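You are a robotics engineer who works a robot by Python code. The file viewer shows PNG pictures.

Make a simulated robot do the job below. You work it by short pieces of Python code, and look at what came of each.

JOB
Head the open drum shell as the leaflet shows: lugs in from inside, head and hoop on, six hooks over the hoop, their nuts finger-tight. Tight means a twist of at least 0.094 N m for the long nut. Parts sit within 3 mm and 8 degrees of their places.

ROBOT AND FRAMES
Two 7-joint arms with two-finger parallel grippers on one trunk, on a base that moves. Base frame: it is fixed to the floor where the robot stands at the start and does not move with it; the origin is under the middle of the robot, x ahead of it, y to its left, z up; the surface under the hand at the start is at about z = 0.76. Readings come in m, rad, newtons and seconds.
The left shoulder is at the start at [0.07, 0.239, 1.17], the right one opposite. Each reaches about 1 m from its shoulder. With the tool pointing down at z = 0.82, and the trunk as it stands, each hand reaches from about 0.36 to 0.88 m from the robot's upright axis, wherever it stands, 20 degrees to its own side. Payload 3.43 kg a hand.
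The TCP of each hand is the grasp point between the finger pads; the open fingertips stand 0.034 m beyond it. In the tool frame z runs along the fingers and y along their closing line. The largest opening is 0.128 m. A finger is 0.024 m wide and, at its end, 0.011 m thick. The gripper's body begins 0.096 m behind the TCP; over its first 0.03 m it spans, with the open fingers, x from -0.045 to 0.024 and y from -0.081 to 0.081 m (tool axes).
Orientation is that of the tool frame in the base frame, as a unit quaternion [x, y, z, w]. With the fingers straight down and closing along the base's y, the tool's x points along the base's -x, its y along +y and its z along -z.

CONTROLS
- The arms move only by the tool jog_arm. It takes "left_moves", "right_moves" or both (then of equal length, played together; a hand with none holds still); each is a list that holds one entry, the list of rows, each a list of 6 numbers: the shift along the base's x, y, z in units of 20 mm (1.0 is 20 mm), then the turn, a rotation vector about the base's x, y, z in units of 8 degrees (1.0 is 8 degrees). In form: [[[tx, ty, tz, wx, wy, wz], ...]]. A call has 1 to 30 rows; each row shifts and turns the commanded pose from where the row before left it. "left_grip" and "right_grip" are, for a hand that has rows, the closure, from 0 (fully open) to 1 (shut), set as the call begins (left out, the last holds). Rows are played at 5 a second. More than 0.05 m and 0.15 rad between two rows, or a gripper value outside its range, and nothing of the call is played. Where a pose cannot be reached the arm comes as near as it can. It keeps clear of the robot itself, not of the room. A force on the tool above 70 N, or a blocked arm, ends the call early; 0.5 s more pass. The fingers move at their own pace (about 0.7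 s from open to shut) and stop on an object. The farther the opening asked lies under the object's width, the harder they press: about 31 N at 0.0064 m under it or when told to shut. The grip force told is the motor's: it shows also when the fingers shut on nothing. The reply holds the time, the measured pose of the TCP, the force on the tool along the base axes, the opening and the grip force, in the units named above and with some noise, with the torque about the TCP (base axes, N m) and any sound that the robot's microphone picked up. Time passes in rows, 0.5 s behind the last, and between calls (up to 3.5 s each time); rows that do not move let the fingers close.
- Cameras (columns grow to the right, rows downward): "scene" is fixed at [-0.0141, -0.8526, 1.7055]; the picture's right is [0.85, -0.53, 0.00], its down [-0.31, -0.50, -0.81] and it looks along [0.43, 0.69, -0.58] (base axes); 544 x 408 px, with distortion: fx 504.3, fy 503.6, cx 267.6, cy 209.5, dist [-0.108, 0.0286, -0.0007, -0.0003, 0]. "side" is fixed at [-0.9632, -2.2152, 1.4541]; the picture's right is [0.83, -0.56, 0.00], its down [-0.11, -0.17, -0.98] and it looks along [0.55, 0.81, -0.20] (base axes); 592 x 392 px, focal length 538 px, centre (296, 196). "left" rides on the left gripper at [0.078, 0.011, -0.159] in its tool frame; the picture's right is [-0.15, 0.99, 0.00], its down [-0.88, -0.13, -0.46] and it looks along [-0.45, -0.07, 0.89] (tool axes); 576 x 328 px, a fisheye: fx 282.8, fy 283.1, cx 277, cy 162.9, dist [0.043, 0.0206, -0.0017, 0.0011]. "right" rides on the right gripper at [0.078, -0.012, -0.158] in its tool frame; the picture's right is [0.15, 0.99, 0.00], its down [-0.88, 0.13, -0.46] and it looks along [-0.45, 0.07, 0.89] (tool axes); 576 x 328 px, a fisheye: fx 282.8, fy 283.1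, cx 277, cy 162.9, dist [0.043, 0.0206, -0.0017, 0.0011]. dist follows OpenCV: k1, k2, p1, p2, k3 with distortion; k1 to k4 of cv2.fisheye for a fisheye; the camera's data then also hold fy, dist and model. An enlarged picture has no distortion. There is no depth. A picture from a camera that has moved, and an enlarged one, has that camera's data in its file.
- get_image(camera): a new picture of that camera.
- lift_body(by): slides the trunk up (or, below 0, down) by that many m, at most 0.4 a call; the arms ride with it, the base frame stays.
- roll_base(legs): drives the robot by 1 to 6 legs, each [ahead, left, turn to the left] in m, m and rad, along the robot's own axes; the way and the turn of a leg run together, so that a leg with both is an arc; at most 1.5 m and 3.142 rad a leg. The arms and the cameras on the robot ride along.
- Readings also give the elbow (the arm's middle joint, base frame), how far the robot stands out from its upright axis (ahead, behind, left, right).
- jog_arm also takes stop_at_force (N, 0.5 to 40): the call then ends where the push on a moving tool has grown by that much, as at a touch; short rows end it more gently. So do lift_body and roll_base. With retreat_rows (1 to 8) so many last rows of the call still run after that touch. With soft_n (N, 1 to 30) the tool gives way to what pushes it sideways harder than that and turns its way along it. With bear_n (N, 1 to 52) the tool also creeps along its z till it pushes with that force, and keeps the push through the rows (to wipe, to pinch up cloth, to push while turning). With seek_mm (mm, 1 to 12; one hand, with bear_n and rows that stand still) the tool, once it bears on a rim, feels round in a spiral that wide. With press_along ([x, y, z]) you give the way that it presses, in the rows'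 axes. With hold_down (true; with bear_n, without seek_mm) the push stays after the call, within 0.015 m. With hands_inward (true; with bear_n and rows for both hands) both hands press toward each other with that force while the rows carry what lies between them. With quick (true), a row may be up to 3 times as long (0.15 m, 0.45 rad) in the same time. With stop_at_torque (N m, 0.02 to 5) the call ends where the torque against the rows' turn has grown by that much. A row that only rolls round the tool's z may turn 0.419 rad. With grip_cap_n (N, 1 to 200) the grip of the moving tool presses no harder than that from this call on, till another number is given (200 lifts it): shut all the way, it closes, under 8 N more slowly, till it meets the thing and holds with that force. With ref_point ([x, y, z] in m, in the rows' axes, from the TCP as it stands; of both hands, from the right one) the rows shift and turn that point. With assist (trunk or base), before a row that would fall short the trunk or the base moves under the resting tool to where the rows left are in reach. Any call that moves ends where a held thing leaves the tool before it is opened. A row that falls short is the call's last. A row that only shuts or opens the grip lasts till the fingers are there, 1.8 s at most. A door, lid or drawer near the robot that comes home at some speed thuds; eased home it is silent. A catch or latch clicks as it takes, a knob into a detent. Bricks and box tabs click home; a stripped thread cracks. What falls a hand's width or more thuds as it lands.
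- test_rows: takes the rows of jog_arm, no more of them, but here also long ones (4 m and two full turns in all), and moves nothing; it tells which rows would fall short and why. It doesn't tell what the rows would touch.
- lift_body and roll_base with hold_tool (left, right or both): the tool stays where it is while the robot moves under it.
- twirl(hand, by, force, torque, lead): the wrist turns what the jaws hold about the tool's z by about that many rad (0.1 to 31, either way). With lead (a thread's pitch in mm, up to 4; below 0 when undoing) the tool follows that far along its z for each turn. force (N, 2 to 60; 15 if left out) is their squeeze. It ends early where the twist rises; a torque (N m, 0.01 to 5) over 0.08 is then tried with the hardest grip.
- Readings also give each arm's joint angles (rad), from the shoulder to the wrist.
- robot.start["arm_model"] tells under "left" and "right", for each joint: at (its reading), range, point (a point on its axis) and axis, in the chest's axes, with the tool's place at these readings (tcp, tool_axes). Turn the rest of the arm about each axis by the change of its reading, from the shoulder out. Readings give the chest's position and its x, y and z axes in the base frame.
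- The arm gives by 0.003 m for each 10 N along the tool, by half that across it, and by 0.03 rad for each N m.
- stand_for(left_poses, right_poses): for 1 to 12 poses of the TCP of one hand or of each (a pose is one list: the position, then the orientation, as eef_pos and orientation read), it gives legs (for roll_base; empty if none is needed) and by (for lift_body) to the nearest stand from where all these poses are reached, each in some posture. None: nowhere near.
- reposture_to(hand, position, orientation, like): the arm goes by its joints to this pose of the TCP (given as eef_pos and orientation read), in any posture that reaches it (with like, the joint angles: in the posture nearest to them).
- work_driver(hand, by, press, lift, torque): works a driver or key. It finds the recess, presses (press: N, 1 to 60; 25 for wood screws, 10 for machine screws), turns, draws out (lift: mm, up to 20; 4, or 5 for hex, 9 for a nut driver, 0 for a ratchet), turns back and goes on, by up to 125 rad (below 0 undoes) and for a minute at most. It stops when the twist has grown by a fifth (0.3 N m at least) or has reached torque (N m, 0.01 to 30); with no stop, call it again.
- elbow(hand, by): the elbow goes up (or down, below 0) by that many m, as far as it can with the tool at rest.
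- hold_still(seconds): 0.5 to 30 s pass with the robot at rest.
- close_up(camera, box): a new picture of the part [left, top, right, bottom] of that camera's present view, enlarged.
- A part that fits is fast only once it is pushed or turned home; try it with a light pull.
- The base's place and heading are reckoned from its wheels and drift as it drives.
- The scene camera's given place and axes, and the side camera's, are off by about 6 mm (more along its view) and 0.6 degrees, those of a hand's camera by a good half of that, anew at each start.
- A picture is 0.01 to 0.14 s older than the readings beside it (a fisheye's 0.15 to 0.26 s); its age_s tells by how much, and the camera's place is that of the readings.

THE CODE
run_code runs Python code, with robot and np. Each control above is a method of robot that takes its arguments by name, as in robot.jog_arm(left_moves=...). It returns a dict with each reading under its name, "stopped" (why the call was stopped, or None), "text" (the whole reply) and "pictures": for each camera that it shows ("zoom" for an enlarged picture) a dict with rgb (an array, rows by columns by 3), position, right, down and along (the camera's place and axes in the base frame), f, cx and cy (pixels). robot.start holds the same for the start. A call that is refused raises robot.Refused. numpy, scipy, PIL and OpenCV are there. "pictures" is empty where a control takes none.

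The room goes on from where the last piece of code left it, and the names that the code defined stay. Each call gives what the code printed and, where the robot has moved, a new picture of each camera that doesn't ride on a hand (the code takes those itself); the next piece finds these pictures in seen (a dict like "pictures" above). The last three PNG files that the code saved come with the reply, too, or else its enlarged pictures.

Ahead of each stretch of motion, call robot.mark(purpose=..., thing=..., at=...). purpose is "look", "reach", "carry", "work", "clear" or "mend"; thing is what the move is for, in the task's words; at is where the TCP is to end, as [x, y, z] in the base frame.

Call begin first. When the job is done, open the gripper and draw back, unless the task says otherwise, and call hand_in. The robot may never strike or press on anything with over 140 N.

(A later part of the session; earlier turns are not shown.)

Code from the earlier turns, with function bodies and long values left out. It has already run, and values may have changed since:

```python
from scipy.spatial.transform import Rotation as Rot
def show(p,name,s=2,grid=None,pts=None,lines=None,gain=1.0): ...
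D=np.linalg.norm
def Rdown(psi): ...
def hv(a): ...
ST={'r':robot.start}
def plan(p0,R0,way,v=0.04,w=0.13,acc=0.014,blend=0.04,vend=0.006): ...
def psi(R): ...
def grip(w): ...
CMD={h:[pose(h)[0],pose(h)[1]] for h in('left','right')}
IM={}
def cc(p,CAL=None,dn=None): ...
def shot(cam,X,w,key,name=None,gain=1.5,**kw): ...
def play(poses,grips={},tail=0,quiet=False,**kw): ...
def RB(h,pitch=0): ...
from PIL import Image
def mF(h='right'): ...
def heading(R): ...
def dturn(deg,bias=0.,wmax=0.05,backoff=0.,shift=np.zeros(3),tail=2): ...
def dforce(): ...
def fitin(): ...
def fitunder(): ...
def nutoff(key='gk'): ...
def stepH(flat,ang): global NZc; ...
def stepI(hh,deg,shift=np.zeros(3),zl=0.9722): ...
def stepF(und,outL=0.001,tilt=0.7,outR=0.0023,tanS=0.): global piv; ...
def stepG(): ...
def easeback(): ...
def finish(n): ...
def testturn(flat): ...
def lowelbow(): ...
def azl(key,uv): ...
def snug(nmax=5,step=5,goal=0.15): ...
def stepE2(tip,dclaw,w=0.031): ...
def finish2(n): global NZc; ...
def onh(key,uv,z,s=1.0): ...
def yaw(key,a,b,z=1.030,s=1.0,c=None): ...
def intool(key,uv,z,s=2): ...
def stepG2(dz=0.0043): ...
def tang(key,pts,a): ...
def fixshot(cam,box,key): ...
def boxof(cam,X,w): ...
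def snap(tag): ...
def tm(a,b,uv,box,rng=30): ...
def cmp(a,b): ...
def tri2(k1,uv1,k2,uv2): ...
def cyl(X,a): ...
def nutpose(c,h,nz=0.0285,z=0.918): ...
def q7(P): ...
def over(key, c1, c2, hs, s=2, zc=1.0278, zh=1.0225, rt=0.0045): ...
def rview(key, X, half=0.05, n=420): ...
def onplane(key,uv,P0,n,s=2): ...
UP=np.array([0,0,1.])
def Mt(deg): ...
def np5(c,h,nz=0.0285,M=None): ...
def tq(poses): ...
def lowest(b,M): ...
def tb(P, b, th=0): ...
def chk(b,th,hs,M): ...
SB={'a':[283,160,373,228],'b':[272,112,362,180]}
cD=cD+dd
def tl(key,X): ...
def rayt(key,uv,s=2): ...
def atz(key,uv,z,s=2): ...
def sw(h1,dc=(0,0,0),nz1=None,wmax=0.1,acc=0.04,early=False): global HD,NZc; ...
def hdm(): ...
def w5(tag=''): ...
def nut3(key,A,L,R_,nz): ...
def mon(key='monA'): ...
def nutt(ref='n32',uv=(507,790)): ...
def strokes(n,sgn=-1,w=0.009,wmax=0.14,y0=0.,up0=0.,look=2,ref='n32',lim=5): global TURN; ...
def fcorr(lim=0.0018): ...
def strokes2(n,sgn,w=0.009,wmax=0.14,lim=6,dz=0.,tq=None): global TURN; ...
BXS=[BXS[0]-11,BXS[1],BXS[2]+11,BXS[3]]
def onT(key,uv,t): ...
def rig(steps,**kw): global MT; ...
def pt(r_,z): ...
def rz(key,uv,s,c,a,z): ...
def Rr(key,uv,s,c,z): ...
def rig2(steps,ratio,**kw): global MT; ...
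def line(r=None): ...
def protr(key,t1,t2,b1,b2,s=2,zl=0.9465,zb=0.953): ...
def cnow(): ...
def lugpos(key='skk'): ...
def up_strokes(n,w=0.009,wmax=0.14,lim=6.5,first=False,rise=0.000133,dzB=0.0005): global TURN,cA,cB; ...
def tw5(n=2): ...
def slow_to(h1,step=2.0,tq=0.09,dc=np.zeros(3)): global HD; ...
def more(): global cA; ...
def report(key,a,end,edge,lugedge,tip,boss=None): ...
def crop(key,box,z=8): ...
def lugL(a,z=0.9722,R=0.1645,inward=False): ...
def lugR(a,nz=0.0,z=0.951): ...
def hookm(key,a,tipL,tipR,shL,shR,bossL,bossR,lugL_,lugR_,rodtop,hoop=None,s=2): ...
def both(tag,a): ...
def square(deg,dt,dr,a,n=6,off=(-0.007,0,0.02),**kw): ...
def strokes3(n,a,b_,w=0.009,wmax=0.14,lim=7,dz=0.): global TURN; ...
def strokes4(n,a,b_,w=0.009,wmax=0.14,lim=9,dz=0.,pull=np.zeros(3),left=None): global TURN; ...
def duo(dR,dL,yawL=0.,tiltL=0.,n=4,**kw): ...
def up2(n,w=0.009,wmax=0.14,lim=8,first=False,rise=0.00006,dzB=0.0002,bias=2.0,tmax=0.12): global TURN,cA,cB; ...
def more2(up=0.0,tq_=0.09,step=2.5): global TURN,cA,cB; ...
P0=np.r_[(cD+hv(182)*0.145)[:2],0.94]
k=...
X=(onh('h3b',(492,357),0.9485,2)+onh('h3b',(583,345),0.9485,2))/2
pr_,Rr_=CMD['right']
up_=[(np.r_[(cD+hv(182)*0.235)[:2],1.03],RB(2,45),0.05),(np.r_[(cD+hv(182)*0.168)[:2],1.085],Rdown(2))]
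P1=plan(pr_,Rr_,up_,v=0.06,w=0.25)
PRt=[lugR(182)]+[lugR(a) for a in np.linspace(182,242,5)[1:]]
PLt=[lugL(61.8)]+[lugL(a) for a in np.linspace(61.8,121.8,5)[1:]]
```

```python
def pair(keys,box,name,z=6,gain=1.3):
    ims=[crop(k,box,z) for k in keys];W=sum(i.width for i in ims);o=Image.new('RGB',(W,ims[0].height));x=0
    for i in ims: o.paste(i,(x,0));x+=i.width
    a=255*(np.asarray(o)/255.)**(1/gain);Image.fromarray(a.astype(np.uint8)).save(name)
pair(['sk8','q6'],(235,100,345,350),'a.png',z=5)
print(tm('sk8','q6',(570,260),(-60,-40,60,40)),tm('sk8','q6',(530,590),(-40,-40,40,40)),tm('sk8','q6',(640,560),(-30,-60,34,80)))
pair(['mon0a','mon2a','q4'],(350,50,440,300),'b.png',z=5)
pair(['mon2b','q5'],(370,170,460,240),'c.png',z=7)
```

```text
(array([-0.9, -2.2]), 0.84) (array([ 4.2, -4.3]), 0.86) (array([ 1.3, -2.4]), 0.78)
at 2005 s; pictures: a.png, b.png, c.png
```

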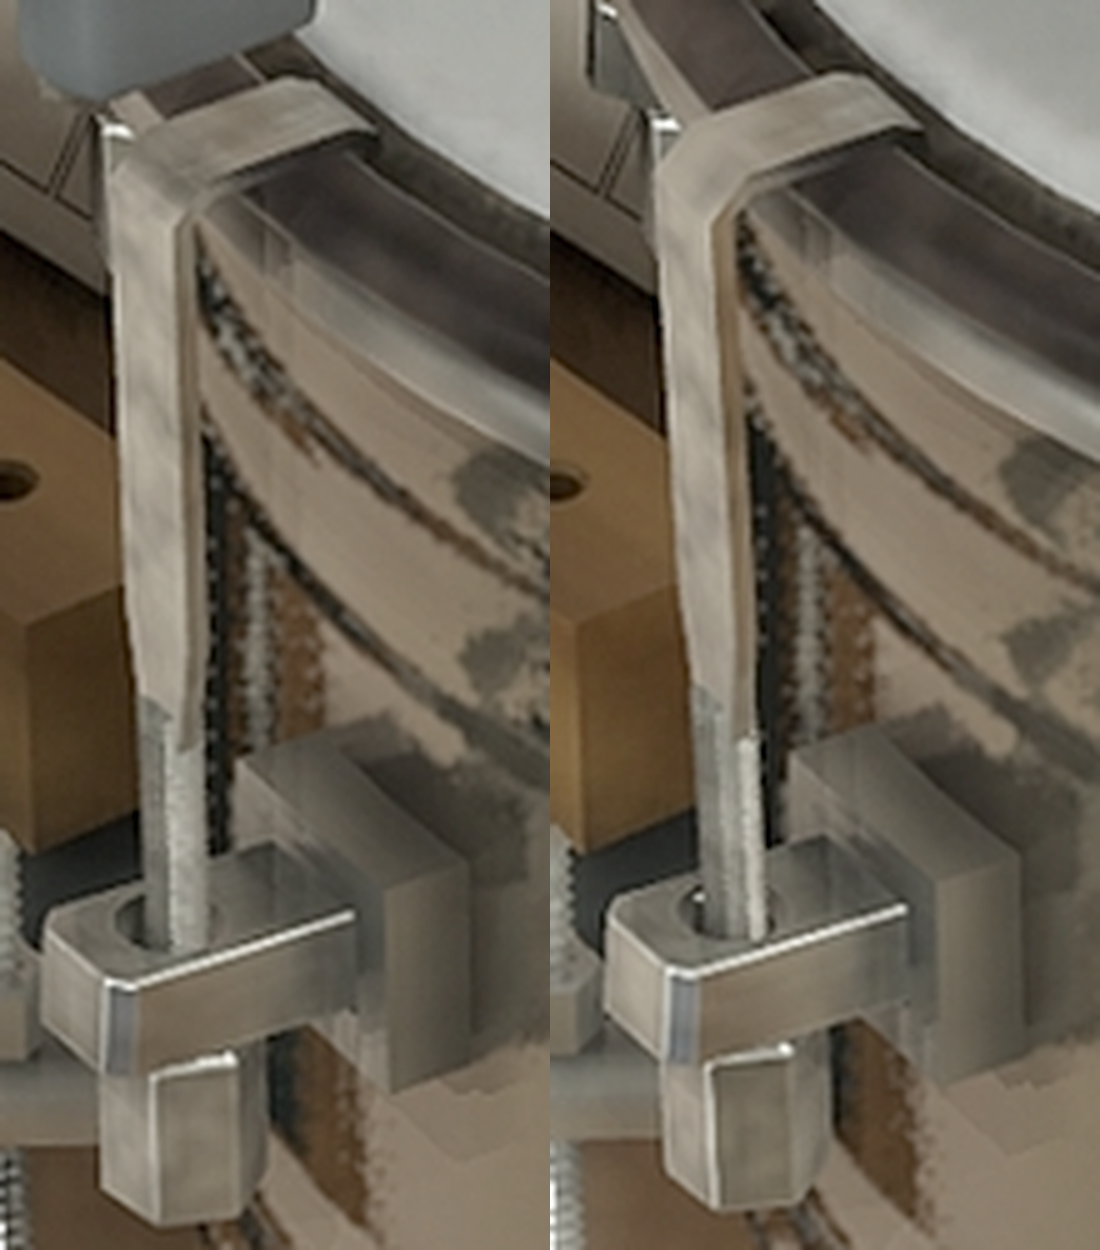

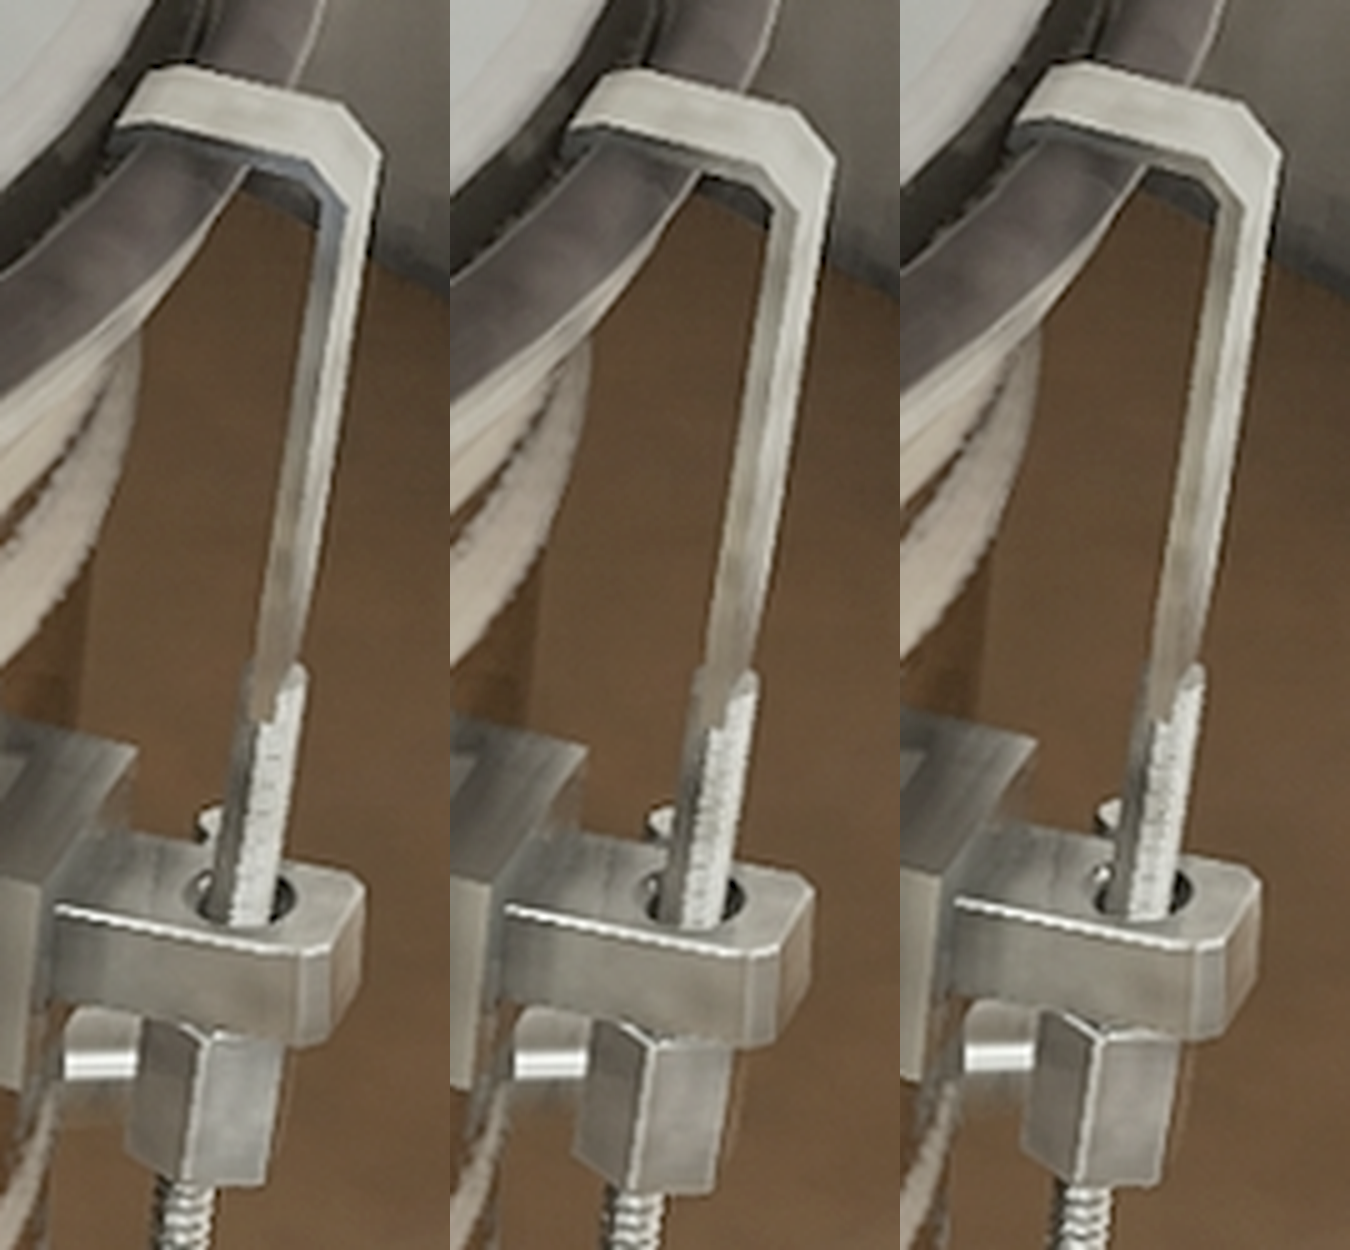

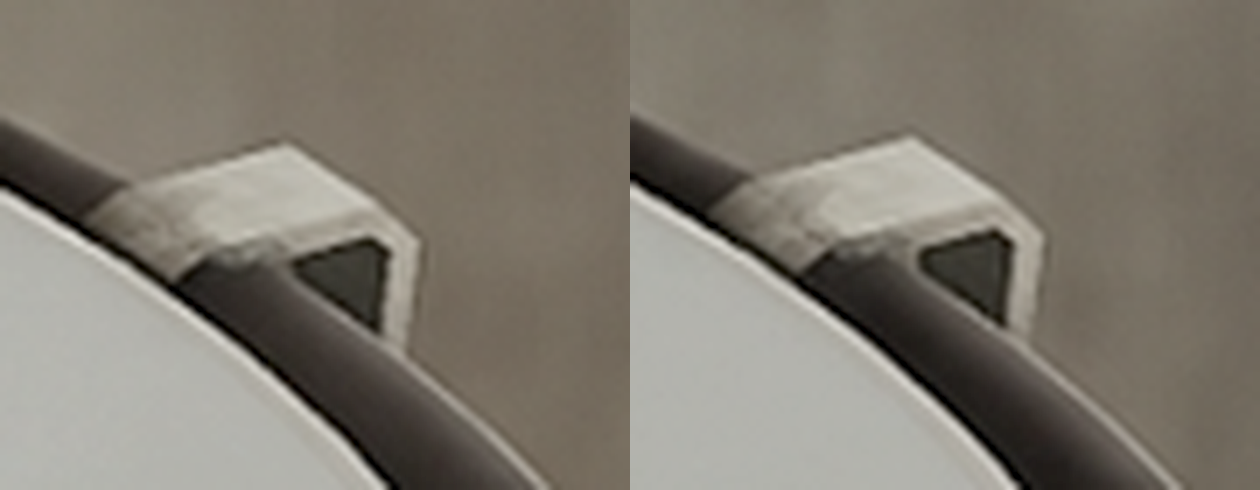

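```python
def side(key,a,b):
    A,B=onh(key,a,0.9475,1),onh(key,b,0.9475,1);return D(A-B)*1e3
print('h5 then %.1f now %.1f  h1 %.1f'%(side('sk8',(305.8,283),(262.6,296.4)),side('q6',(235+357/5,100+908/5),(235+150/5,100+973/5)),side('q4',(361,230.6),(409,239))))
pl_,Rl_=CMD['left'];pr_,Rr_=CMD['right']
gL=lugL(61.8,R=0.165);gL=(gL[0],Rdown(61.8-180+0.8))
gR=lugR(182,z=0.954)
robot.mark(purpose='mend',thing='lugs 3 and 5, to turn the drum',at=list(map(float,gL[0])))
PL=plan(pl_,Rl_,[(gL[0]+UP*0.05+hv(61.8)*0.002,gL[1],0.02),gL],v=0.022)
PR=plan(pr_,Rr_,[gR],v=0.009)
r=play({'left':PL,'right':PR},tail=1)
shot('left',np.r_[(cD+hv(61.5)*0.158)[:2],0.95],80,'h3c','a.png')
shot('right',np.r_[(cD+hv(182)*0.16)[:2],0.95],90,'h5b','b.png')
```

```text
h5 then 21.4 now 20.6  h1 21.6
l t 2008.0 p [0.7557 0.2683 0.971 ] psi -115.7 F [0.4, 0.6, 0.3] T [0.03, 0.01, 0.03] w 0.0341 0.0 err [-1.6  1.5 -1.2] [-0.9  0.8  1.7] rows 8
r t 2008.0 p [0.4951 0.1144 0.9532] psi -152.3 F [0.3, -0.3, -0.2] T [-0.01, 0.02, -0.01] w 0.0338 0.0 err [ 0.2 -0.6 -0.8] [-0.1  0.2  0.2] rows 8
  >> stops so far: 1
at 2008 s; pictures: scene, side, a.png, b.png
```

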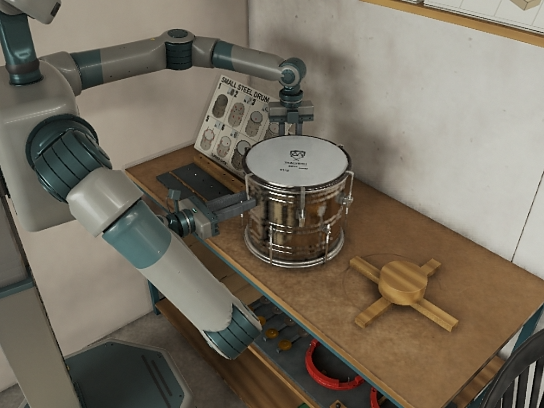

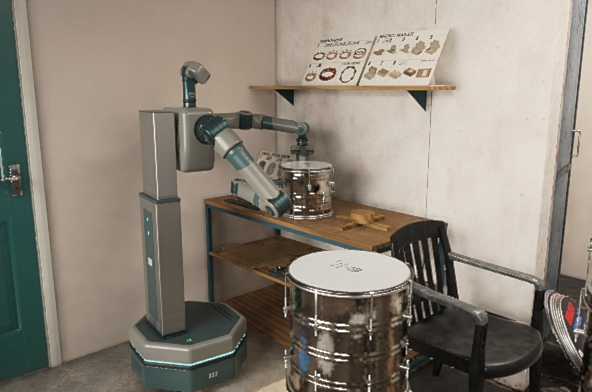

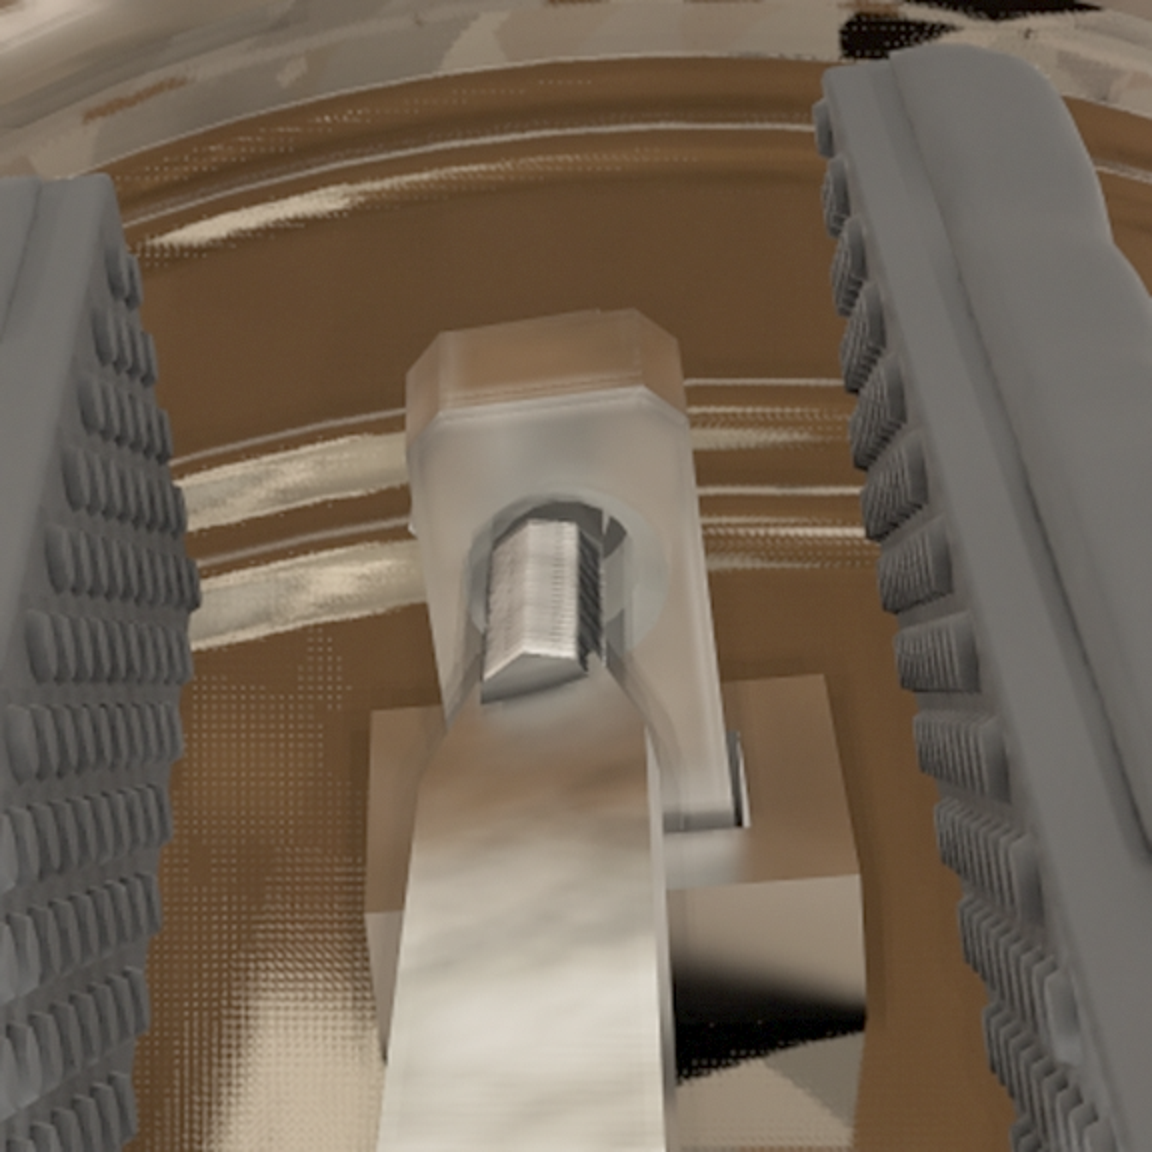

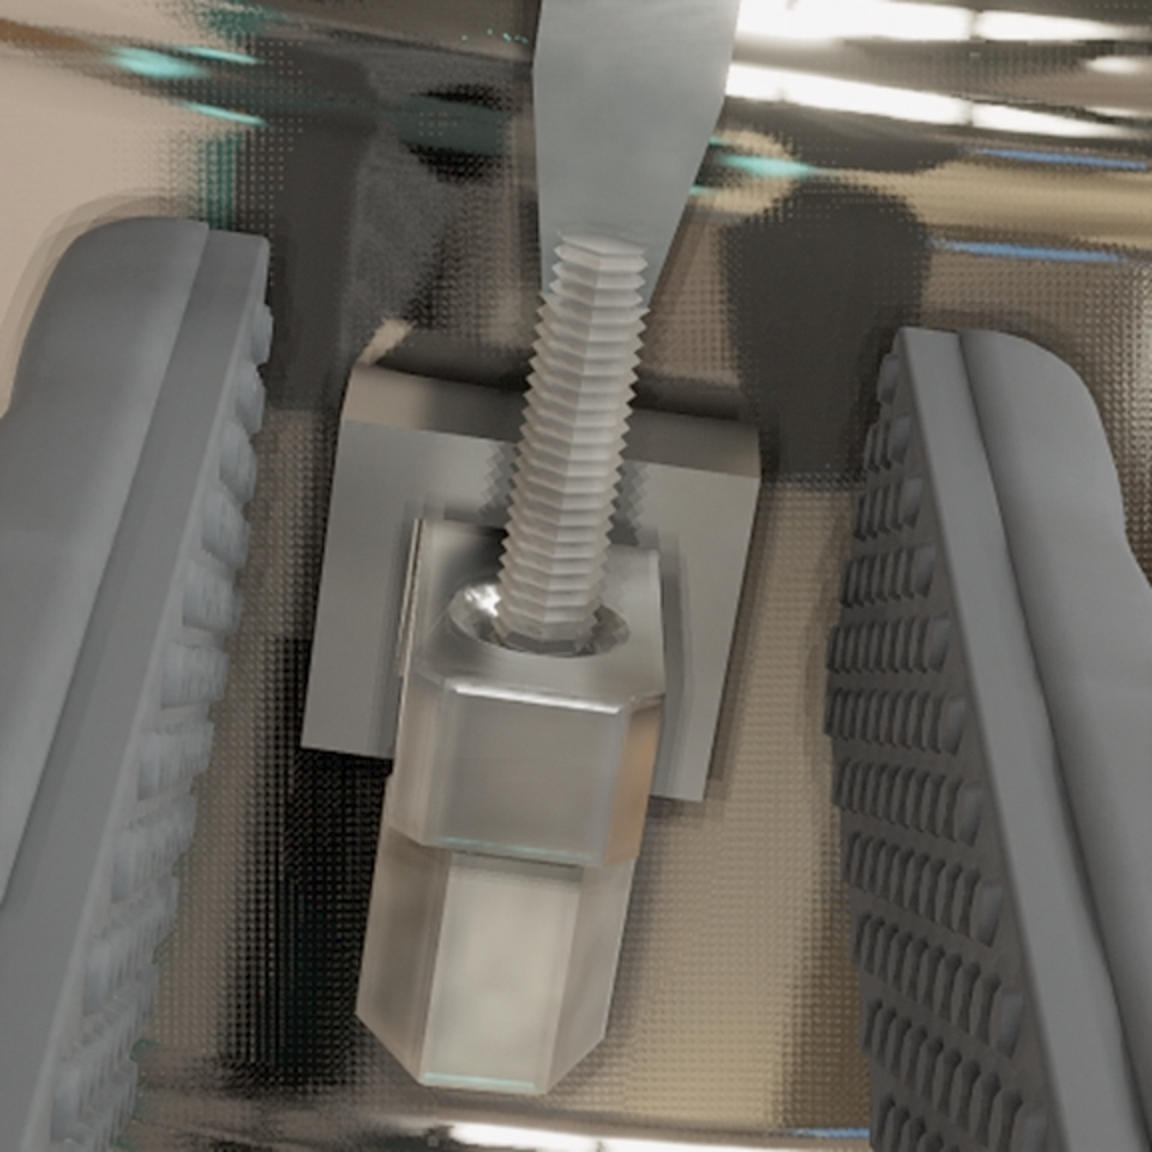

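```python
CMD['left']=[CMD['left'][0]+np.array([-1.5,1.8,-1.2])*1e-3,Rot.from_rotvec(np.radians([-0.75,0.95,1.8])).as_matrix()@CMD['left'][1]]
for nme,uv,z in[('tipL',(441,415),0.0235),('tipR',(642,392),0.0235),('cL',(413,442),0.0235),('cR',(688,418),0.0235),('atboss',(733,823),0.0235),('bossL',(366,912),0.018),('bossR',(860,875),0.018)]:
    print(nme,(atz('h3c',uv,z)*1e3).round(1))
print(cyl(CMD['left'][0],61.5),psi(CMD['left'][1]))
def atx(key,uv,x,s=2):
    o,d=rayt(key,uv,s);return o+d*(x-o[0])/d[0]
for nme,uv,x in[('tipL',(455,688),-0.0062),('tipR',(620,707),-0.0062),('cL',(412,668),-0.0062),('cR',(663,695),-0.0062),('bL',(422,520),-0.0062),('bR',(658,550),-0.0062)]:
    print(nme,(atx('h5b',uv,x)*1e3).round(1))
```

```text
tipL [ 0.5 -2.8 23.5]
tipR [ 0.2  7.  23.5]
cL [-0.7 -4.4 23.5]
cR [-1.5  9.  23.5]
atboss [-24.1   8.6  23.5]
bossL [-23.4 -10.2  18. ]
bossR [-25.   14.6  18. ]
r 165.9 t 3.0 z 971.0 -115.5950060182265
tipL [-6.2 -4.3 17.2]
tipR [-6.2  4.7 17.5]
cL [-6.2 -6.8 18.9]
cR [-6.2  7.1 19.7]
bL [-6.2 -7.2 38.9]
bR [-6.2  7.  39.1]
at 2008 s; pictures: none, as the robot has not moved
```

```python
p,R=CMD['left'];pr_,Rr_=CMD['right']
pn=p+R[:,1]*0.0022-R[:,0]*0.0015+UP*0.0008;Rn=Rdown(-117.4)
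robot.mark(purpose='mend',thing='drum, turned by its lugs',at=list(map(float,lugL(121.8)[0])))
r=play({'left':[((p+pn)/2,Rn),(pn,Rn)],'right':[(pr_,Rr_)]*2},{'left':grip(0.022),'right':grip(0.022)},quiet=True)
r=play({'left':[(pn,Rn)]*3,'right':[(pr_,Rr_)]*3},{'left':1.0,'right':1.0},quiet=True)
c0=cD+hv(151)*0.0008
cen={'left':c0.copy(),'right':c0.copy()};NZc=0.024
dforce()
ok=all(0.0125<ST['r'][h+'_gripper_width']<0.0145 and D(mF(h))<10 for h in('left','right'))
if ok: r=dturn(60,bias=0.0008,backoff=-0.8)
print(ST['r']['clock'])
```

```text
left ang 61.5 F out -0.2 ccw 0.8 z 0.1 T [0.03, 0.01, -0.07] w 0.0134 
right ang 182.1 F out -1.3 ccw -0.2 z 0.0 T [0.04, 0.02, 0.0] w 0.0136 
left ang 120.7 F out -1.6 ccw -2.1 z -0.1 T [0.0, -0.08, 0.08] w 0.0134 
right ang 241.3 F out 2.5 ccw -3.8 z 1.3 T [0.08, 0.07, 0.17] w 0.0136 
2015.5
at 2016 s; pictures: scene, side
```

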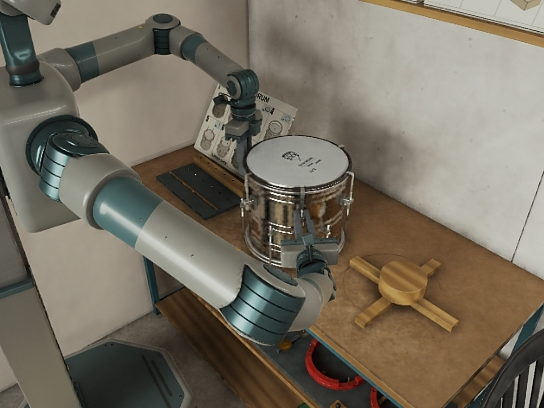

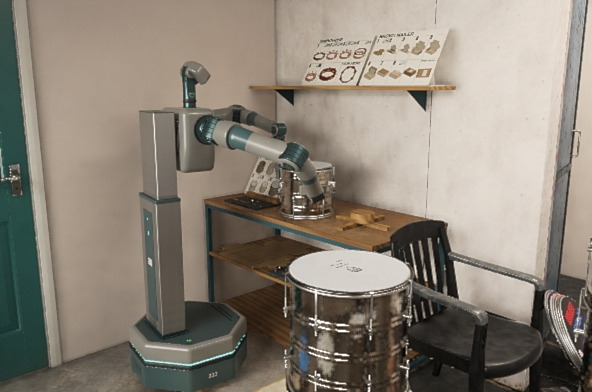

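```python
pl_,Rl_=CMD['left'];pr_,Rr_=CMD['right']
pA,RA=lugL(60.3,z=1.085,R=0.166)
wl=[(pl_+UP*0.113+hv(120.7)*0.002,Rl_,0.03),(np.r_[(cD+hv(90)*0.155)[:2],1.088],Rdown(-90),0.08),(pA,RA)]
PL=[(pl_,Rl_)]*2+plan(pl_,Rl_,wl,v=0.035,w=0.12)
wr=[(pr_-Rr_[:,2]*0.05,Rr_,0.025)]+[(np.r_[(cD+hv(a)*0.240)[:2],0.954],RB(a-180),0.05) for a in(220,200)]+[(np.r_[(cD+hv(181)*0.230)[:2],0.954],RB(1))]
PR=[(pr_,Rr_)]*2+plan(pr_,Rr_,wr,v=0.03,w=0.10)
t=tq({'left':PL,'right':PR});print(len(PL),len(PR),t)
if t.startswith('every'):
    robot.mark(purpose='mend',thing='lugs 2 and 4, to turn the drum on',at=list(map(float,pA)))
    r=play({'left':PL,'right':PR},{'left':grip(0.034),'right':grip(0.034)},tail=1)
    shot('left',np.r_[(cD+hv(60.5)*0.158)[:2],1.0],110,'h2a','a.png')
    shot('right',np.r_[(cD+hv(181)*0.16)[:2],0.96],150,'h4a','b.png')
    fixshot('scene',SB['a'],'q4');show(cc(IM['q4']),'c.png',s=2,gain=1.3)
```

```text
16 16 every row is in reach
l t 2020.5 p [0.7626 0.2633 1.0864] psi -119.7 F [0.0, 0.2, 0.3] T [0.0, 0.01, 0.02] w 0.0344 0.1 err [ 1.  -2.3  1.4] [ 0.3  0.2 -0. ] rows 17
r t 2020.5 p [0.4474 0.1172 0.954 ] psi -89.5 F [0.3, 0.1, -0.5] T [0.01, 0.02, 0.0] w 0.0344 0.0 err [-2.  -0.2  0. ] [-0.1 -0.   0.1] rows 17
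  >> stops so far: 1
at 2020 s; pictures: scene, side, a.png, b.png, c.png
```

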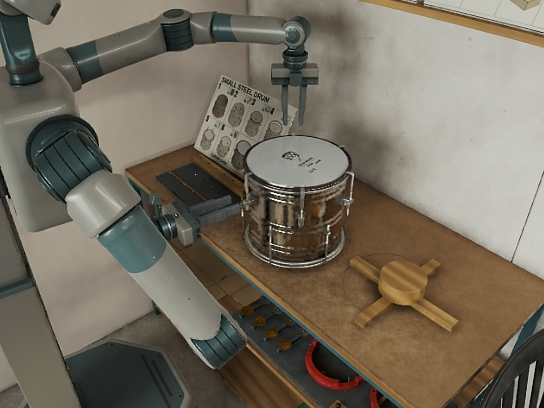

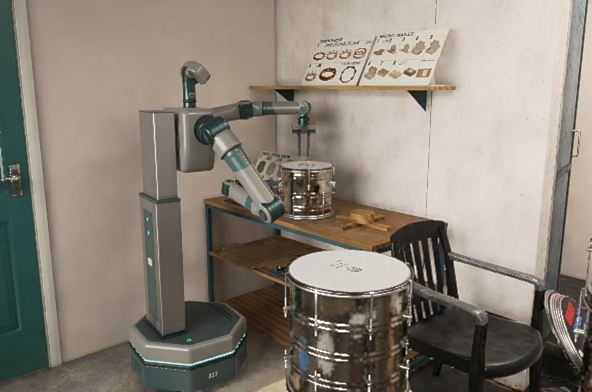

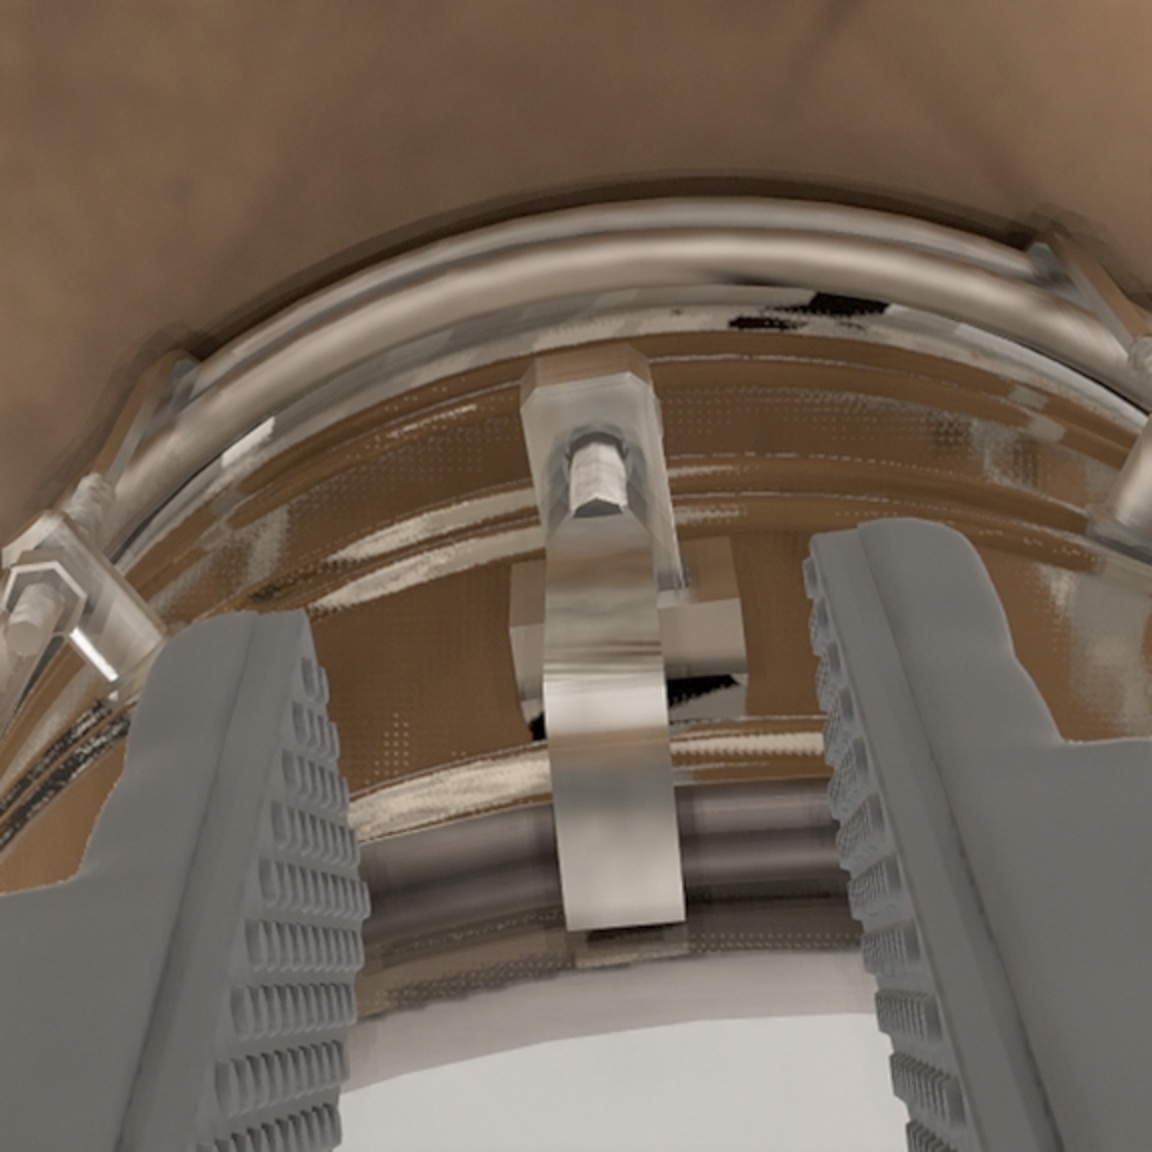

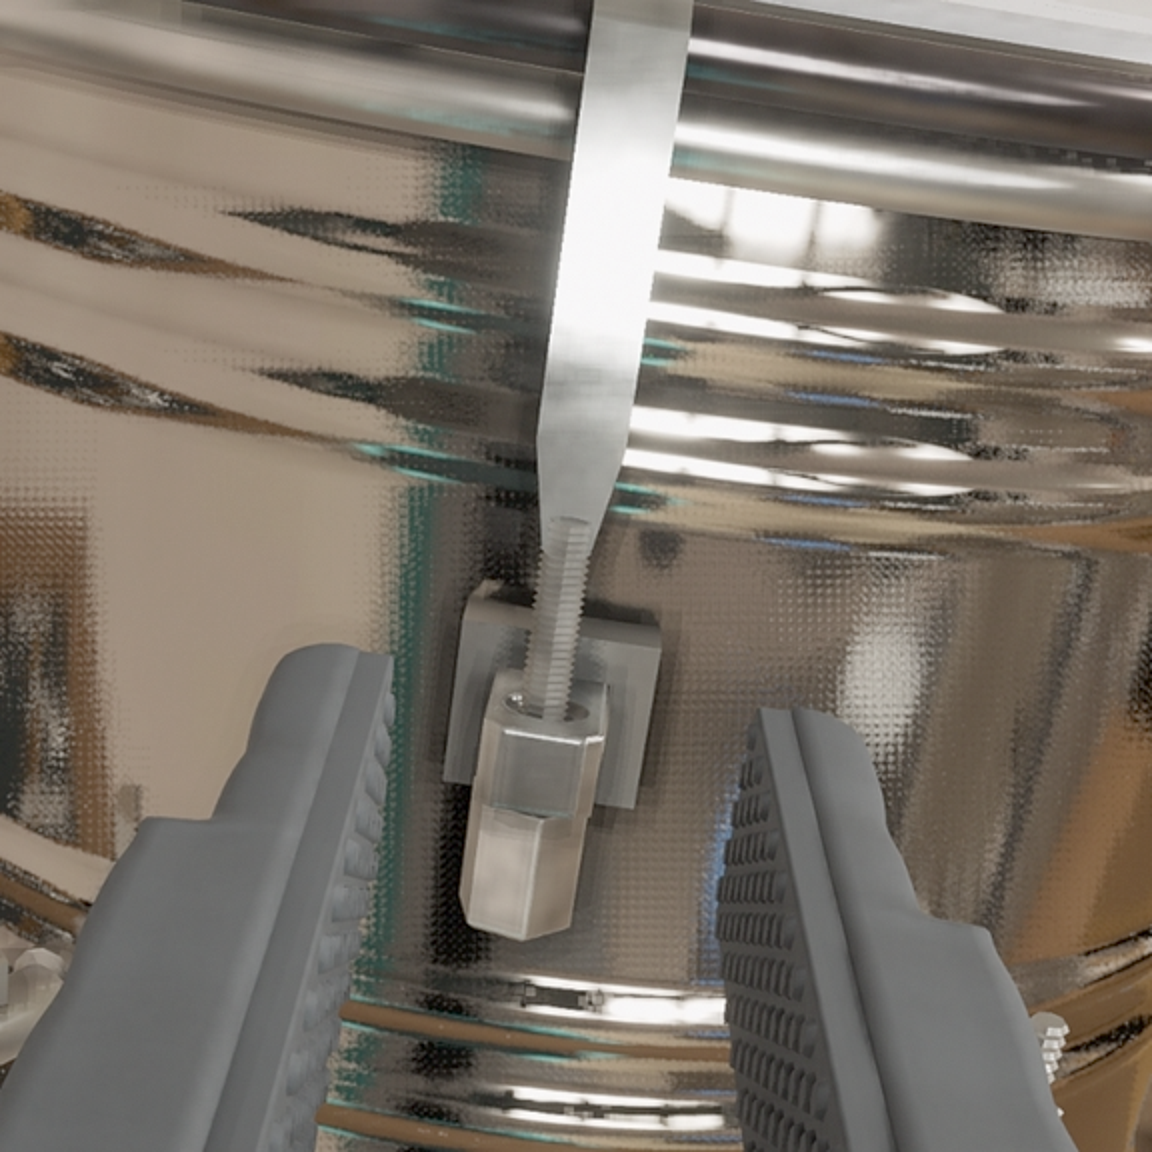

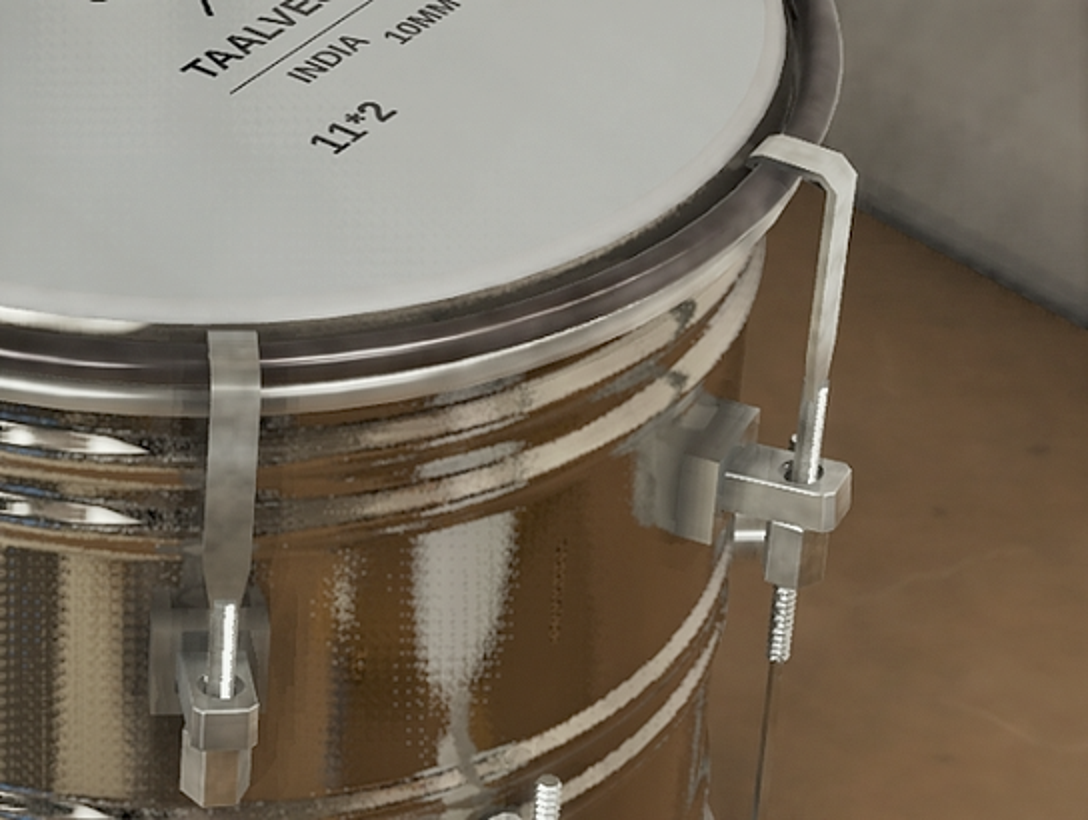

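```python
report('h2a',60.3,[(567,930),(685,921)],[(665,700),(683,895)],[(679,590),(648,385)],[(540,386),(630,373)])
k=IM['h2a']
for nme,uv,z in[('boss L',(510,627),0.953),('boss R',(738,599),0.953),('tipL',(540,386),0.9485),('tipR',(630,373),0.9485),('hoop',(700,784),1.022)]:
    X=onh('h2a',uv,z,2);print(nme,cyl(X,60.3),'tool',(k['R'].T@(X-k['tcp'])*1e3).round(1))
print('tcp',cyl(k['tcp'],60.3),'cmd',cyl(CMD['left'][0],60.3))
k=IM['h4a']
for nme,uv,r_ in[('tL',(504,734),0.1685),('tR',(585,742),0.1685),('bL',(465,620),0.145),('bR',(660,646),0.145),('bL',(444,779),0.145),('bR',(634,807),0.145)]:
    print(nme,cyl(onplane('h4a',uv,np.r_[(cD+hv(181)*r_)[:2],0.94],hv(181)),181))
print('tcp',cyl(k['tcp'],181),'cmd',cyl(CMD['right'][0],181))
fixshot('scene',BXS,'s4a');show(cc(IM['s4a']),'a.png',s=2,gain=1.3)
```

```text
h2a width 9.9 ang 60.0 R 137.6 yaw(ccw) -3.4
  side edge yaw -2.5
  claw end r 137.6 t -0.7 z 1027.8
  lug yaw 0.9  at boss r 139.1 t -8.7 z 947.5 tip r 163.7 t -1.8 z 948.5 stands out 24.6
boss L r 139.5 t 9.8 z 953.0 tool [-25.8 -10.  132.1]
boss R r 139.0 t -14.8 z 953.0 tool [-26.2  14.7 132. ]
tipL r 163.7 t 2.9 z 948.5 tool [ -1.6  -3.1 136.7]
tipR r 163.7 t -6.6 z 948.5 tool [ -1.6   6.5 136.6]
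hoop r 147.0 t -8.4 z 1022.0 tool [-17.9   8.   63.1]
tcp r 164.6 t -0.6 z 1085.2 cmd r 166.0 t 0.0 z 1085.0
tL r 168.5 t -6.6 z 946.2
tR r 168.5 t 2.9 z 946.6
bL r 145.0 t -13.2 z 951.4
bR r 145.0 t 11.6 z 951.6
bL r 145.0 t -13.4 z 929.6
bR r 145.0 t 11.7 z 929.4
tcp r 232.7 t -0.5 z 952.7 cmd r 230.0 t 0.0 z 954.0
at 2020 s; pictures: a.png
```

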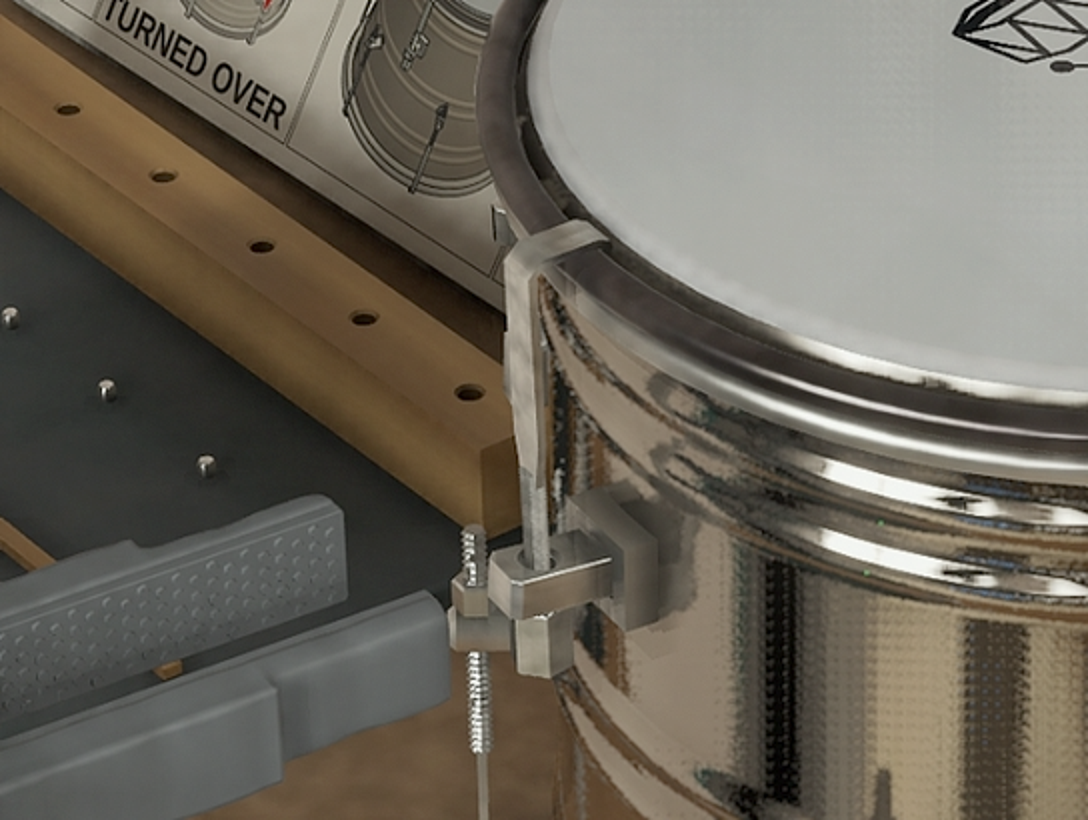

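```python
print('h4 side %.1f'%side('s4a',(611/2,562/2),(524/2,587/2)))
p,R=CMD['left'];pr_,Rr_=CMD['right']
pn=p+R[:,1]*0.0018-R[:,0]*0.003;pn[2]=0.9718;Rn=Rdown(-119.7+0.3)
gR=lugR(181,z=0.9535);gR=(gR[0]-hv(271)*0.0013,RB(0.3))
robot.mark(purpose='mend',thing='drum, turned by its lugs',at=list(map(float,lugL(120.3)[0])))
PL=plan(p,R,[(pn+UP*0.05+hv(60.3)*0.002,Rn,0.02),(pn,Rn)],v=0.022)
PR=plan(pr_,Rr_,[gR],v=0.009)
r=play({'left':PL,'right':PR},{'left':grip(0.028),'right':grip(0.028)},quiet=True)
if not r['stopped'] and D(mF('left'))<3 and D(mF())<3:
    r=play({'left':[(pn,Rn)]*3,'right':[gR]*3},{'left':1.0,'right':1.0},quiet=True)
    c0=cD-hv(60)*0.001;cen={'left':c0.copy(),'right':c0.copy()}
    dforce()
    ok=all(0.0125<ST['r'][h+'_gripper_width']<0.0145 and D(mF(h))<10 for h in('left','right'))
    if ok: r=dturn(62,bias=0.0008,backoff=-0.8,shift=hv(60)*0.001)
print(ST['r']['clock'],r['stopped'])
```

```text
h4 side 21.2
left ang 59.7 F out -0.0 ccw -0.7 z 0.1 T [0.0, -0.02, 0.04] w 0.0135 
right ang 180.3 F out 0.6 ccw 0.3 z 0.4 T [-0.02, -0.01, -0.05] w 0.0131 
left ang 120.9 F out -1.7 ccw -1.7 z -0.2 T [-0.07, -0.1, 0.03] w 0.0134 
right ang 241.5 F out 2.0 ccw -3.4 z 1.6 T [0.08, 0.05, 0.13] w 0.013 
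2029.3 None
at 2029 s; pictures: scene, side
```

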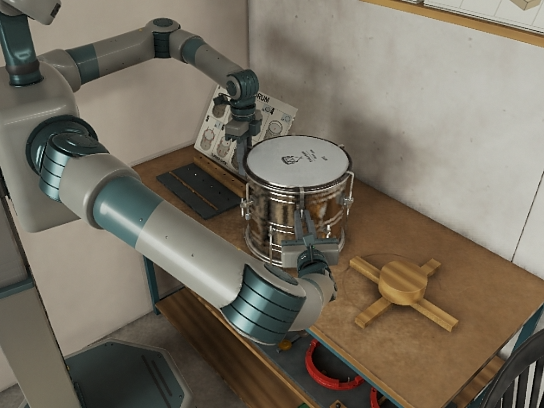

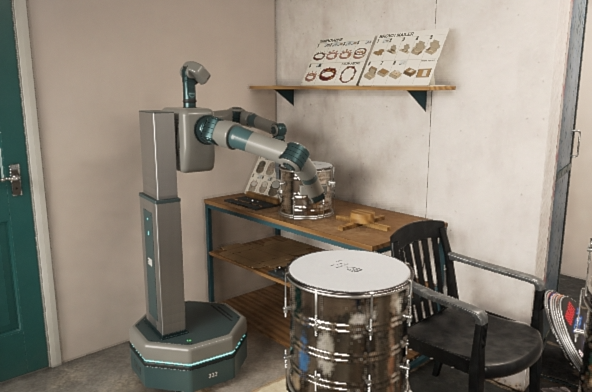

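```python
pl_,Rl_=CMD['left'];pr_,Rr_=CMD['right']
out=hv(181.5);tan=hv(271.5)
pA=np.r_[(cD+out*0.180+tan*0.003)[:2],1.088];RA=Rdown(8)
wl=[(pl_+UP*0.114+hv(120.9)*0.002,Rl_,0.03),(np.r_[(cD+hv(150)*0.160)[:2],1.09],Rdown(-25),0.08),(pA,RA)]
PL=[(pl_,Rl_)]*2+plan(pl_,Rl_,wl,v=0.035,w=0.12)
wr=[(pr_-Rr_[:,2]*0.05,Rr_,0.025)]+[(np.r_[(cD+hv(a)*0.238)[:2],z],RB(a-180),0.05) for a,z in((220,0.945),(200,0.932))]+[(np.r_[(cD+out*0.224)[:2],0.921],RB(1.5))]
PR=[(pr_,Rr_)]*2+plan(pr_,Rr_,wr,v=0.03,w=0.10)
t=tq({'left':PL,'right':PR});print(len(PL),len(PR),t)
if t.startswith('every'):
    robot.mark(purpose='mend',thing='hook 3 and its nut',at=list(map(float,pA)))
    r=play({'left':PL,'right':PR},{'left':grip(0.030),'right':grip(0.030)},tail=1)
    shot('left',np.r_[(cD+out*0.160)[:2],1.0],110,'h3d','a.png')
    shot('right',np.r_[(cD+out*0.16)[:2],0.94],90,'h3e','b.png')
    fixshot('scene',BXS,'s3a');show(cc(IM['s3a']),'c.png',s=2,gain=1.3)
    print(r['right_joint angles'],r['right_elbow'])
```

```text
17 16 every row is in reach
l t 2034.3 p [0.4982 0.1112 1.0896] psi 7.8 F [0.7, -0.6, -0.2] T [0.06, 0.02, 0.04] w 0.0302 0.0 err [-1.3 -2.5  1.6] [ 0.4  0.5 -0.2] rows 18
r t 2034.3 p [0.4538 0.1169 0.9212] psi -89.3 F [0.3, -0.1, 0.4] T [-0.03, -0.02, 0.01] w 0.0305 0.0 err [-1.6  1.4  0.2] [-0.1 -0.  -0.1] rows 18
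  >> stops so far: 1
[0.424, 0.606, -1.641, 2.34, -1.199, -1.656, -1.703] [0.242, -0.2276, 0.9095]
at 2034 s; pictures: scene, side, a.png, b.png, c.png
```

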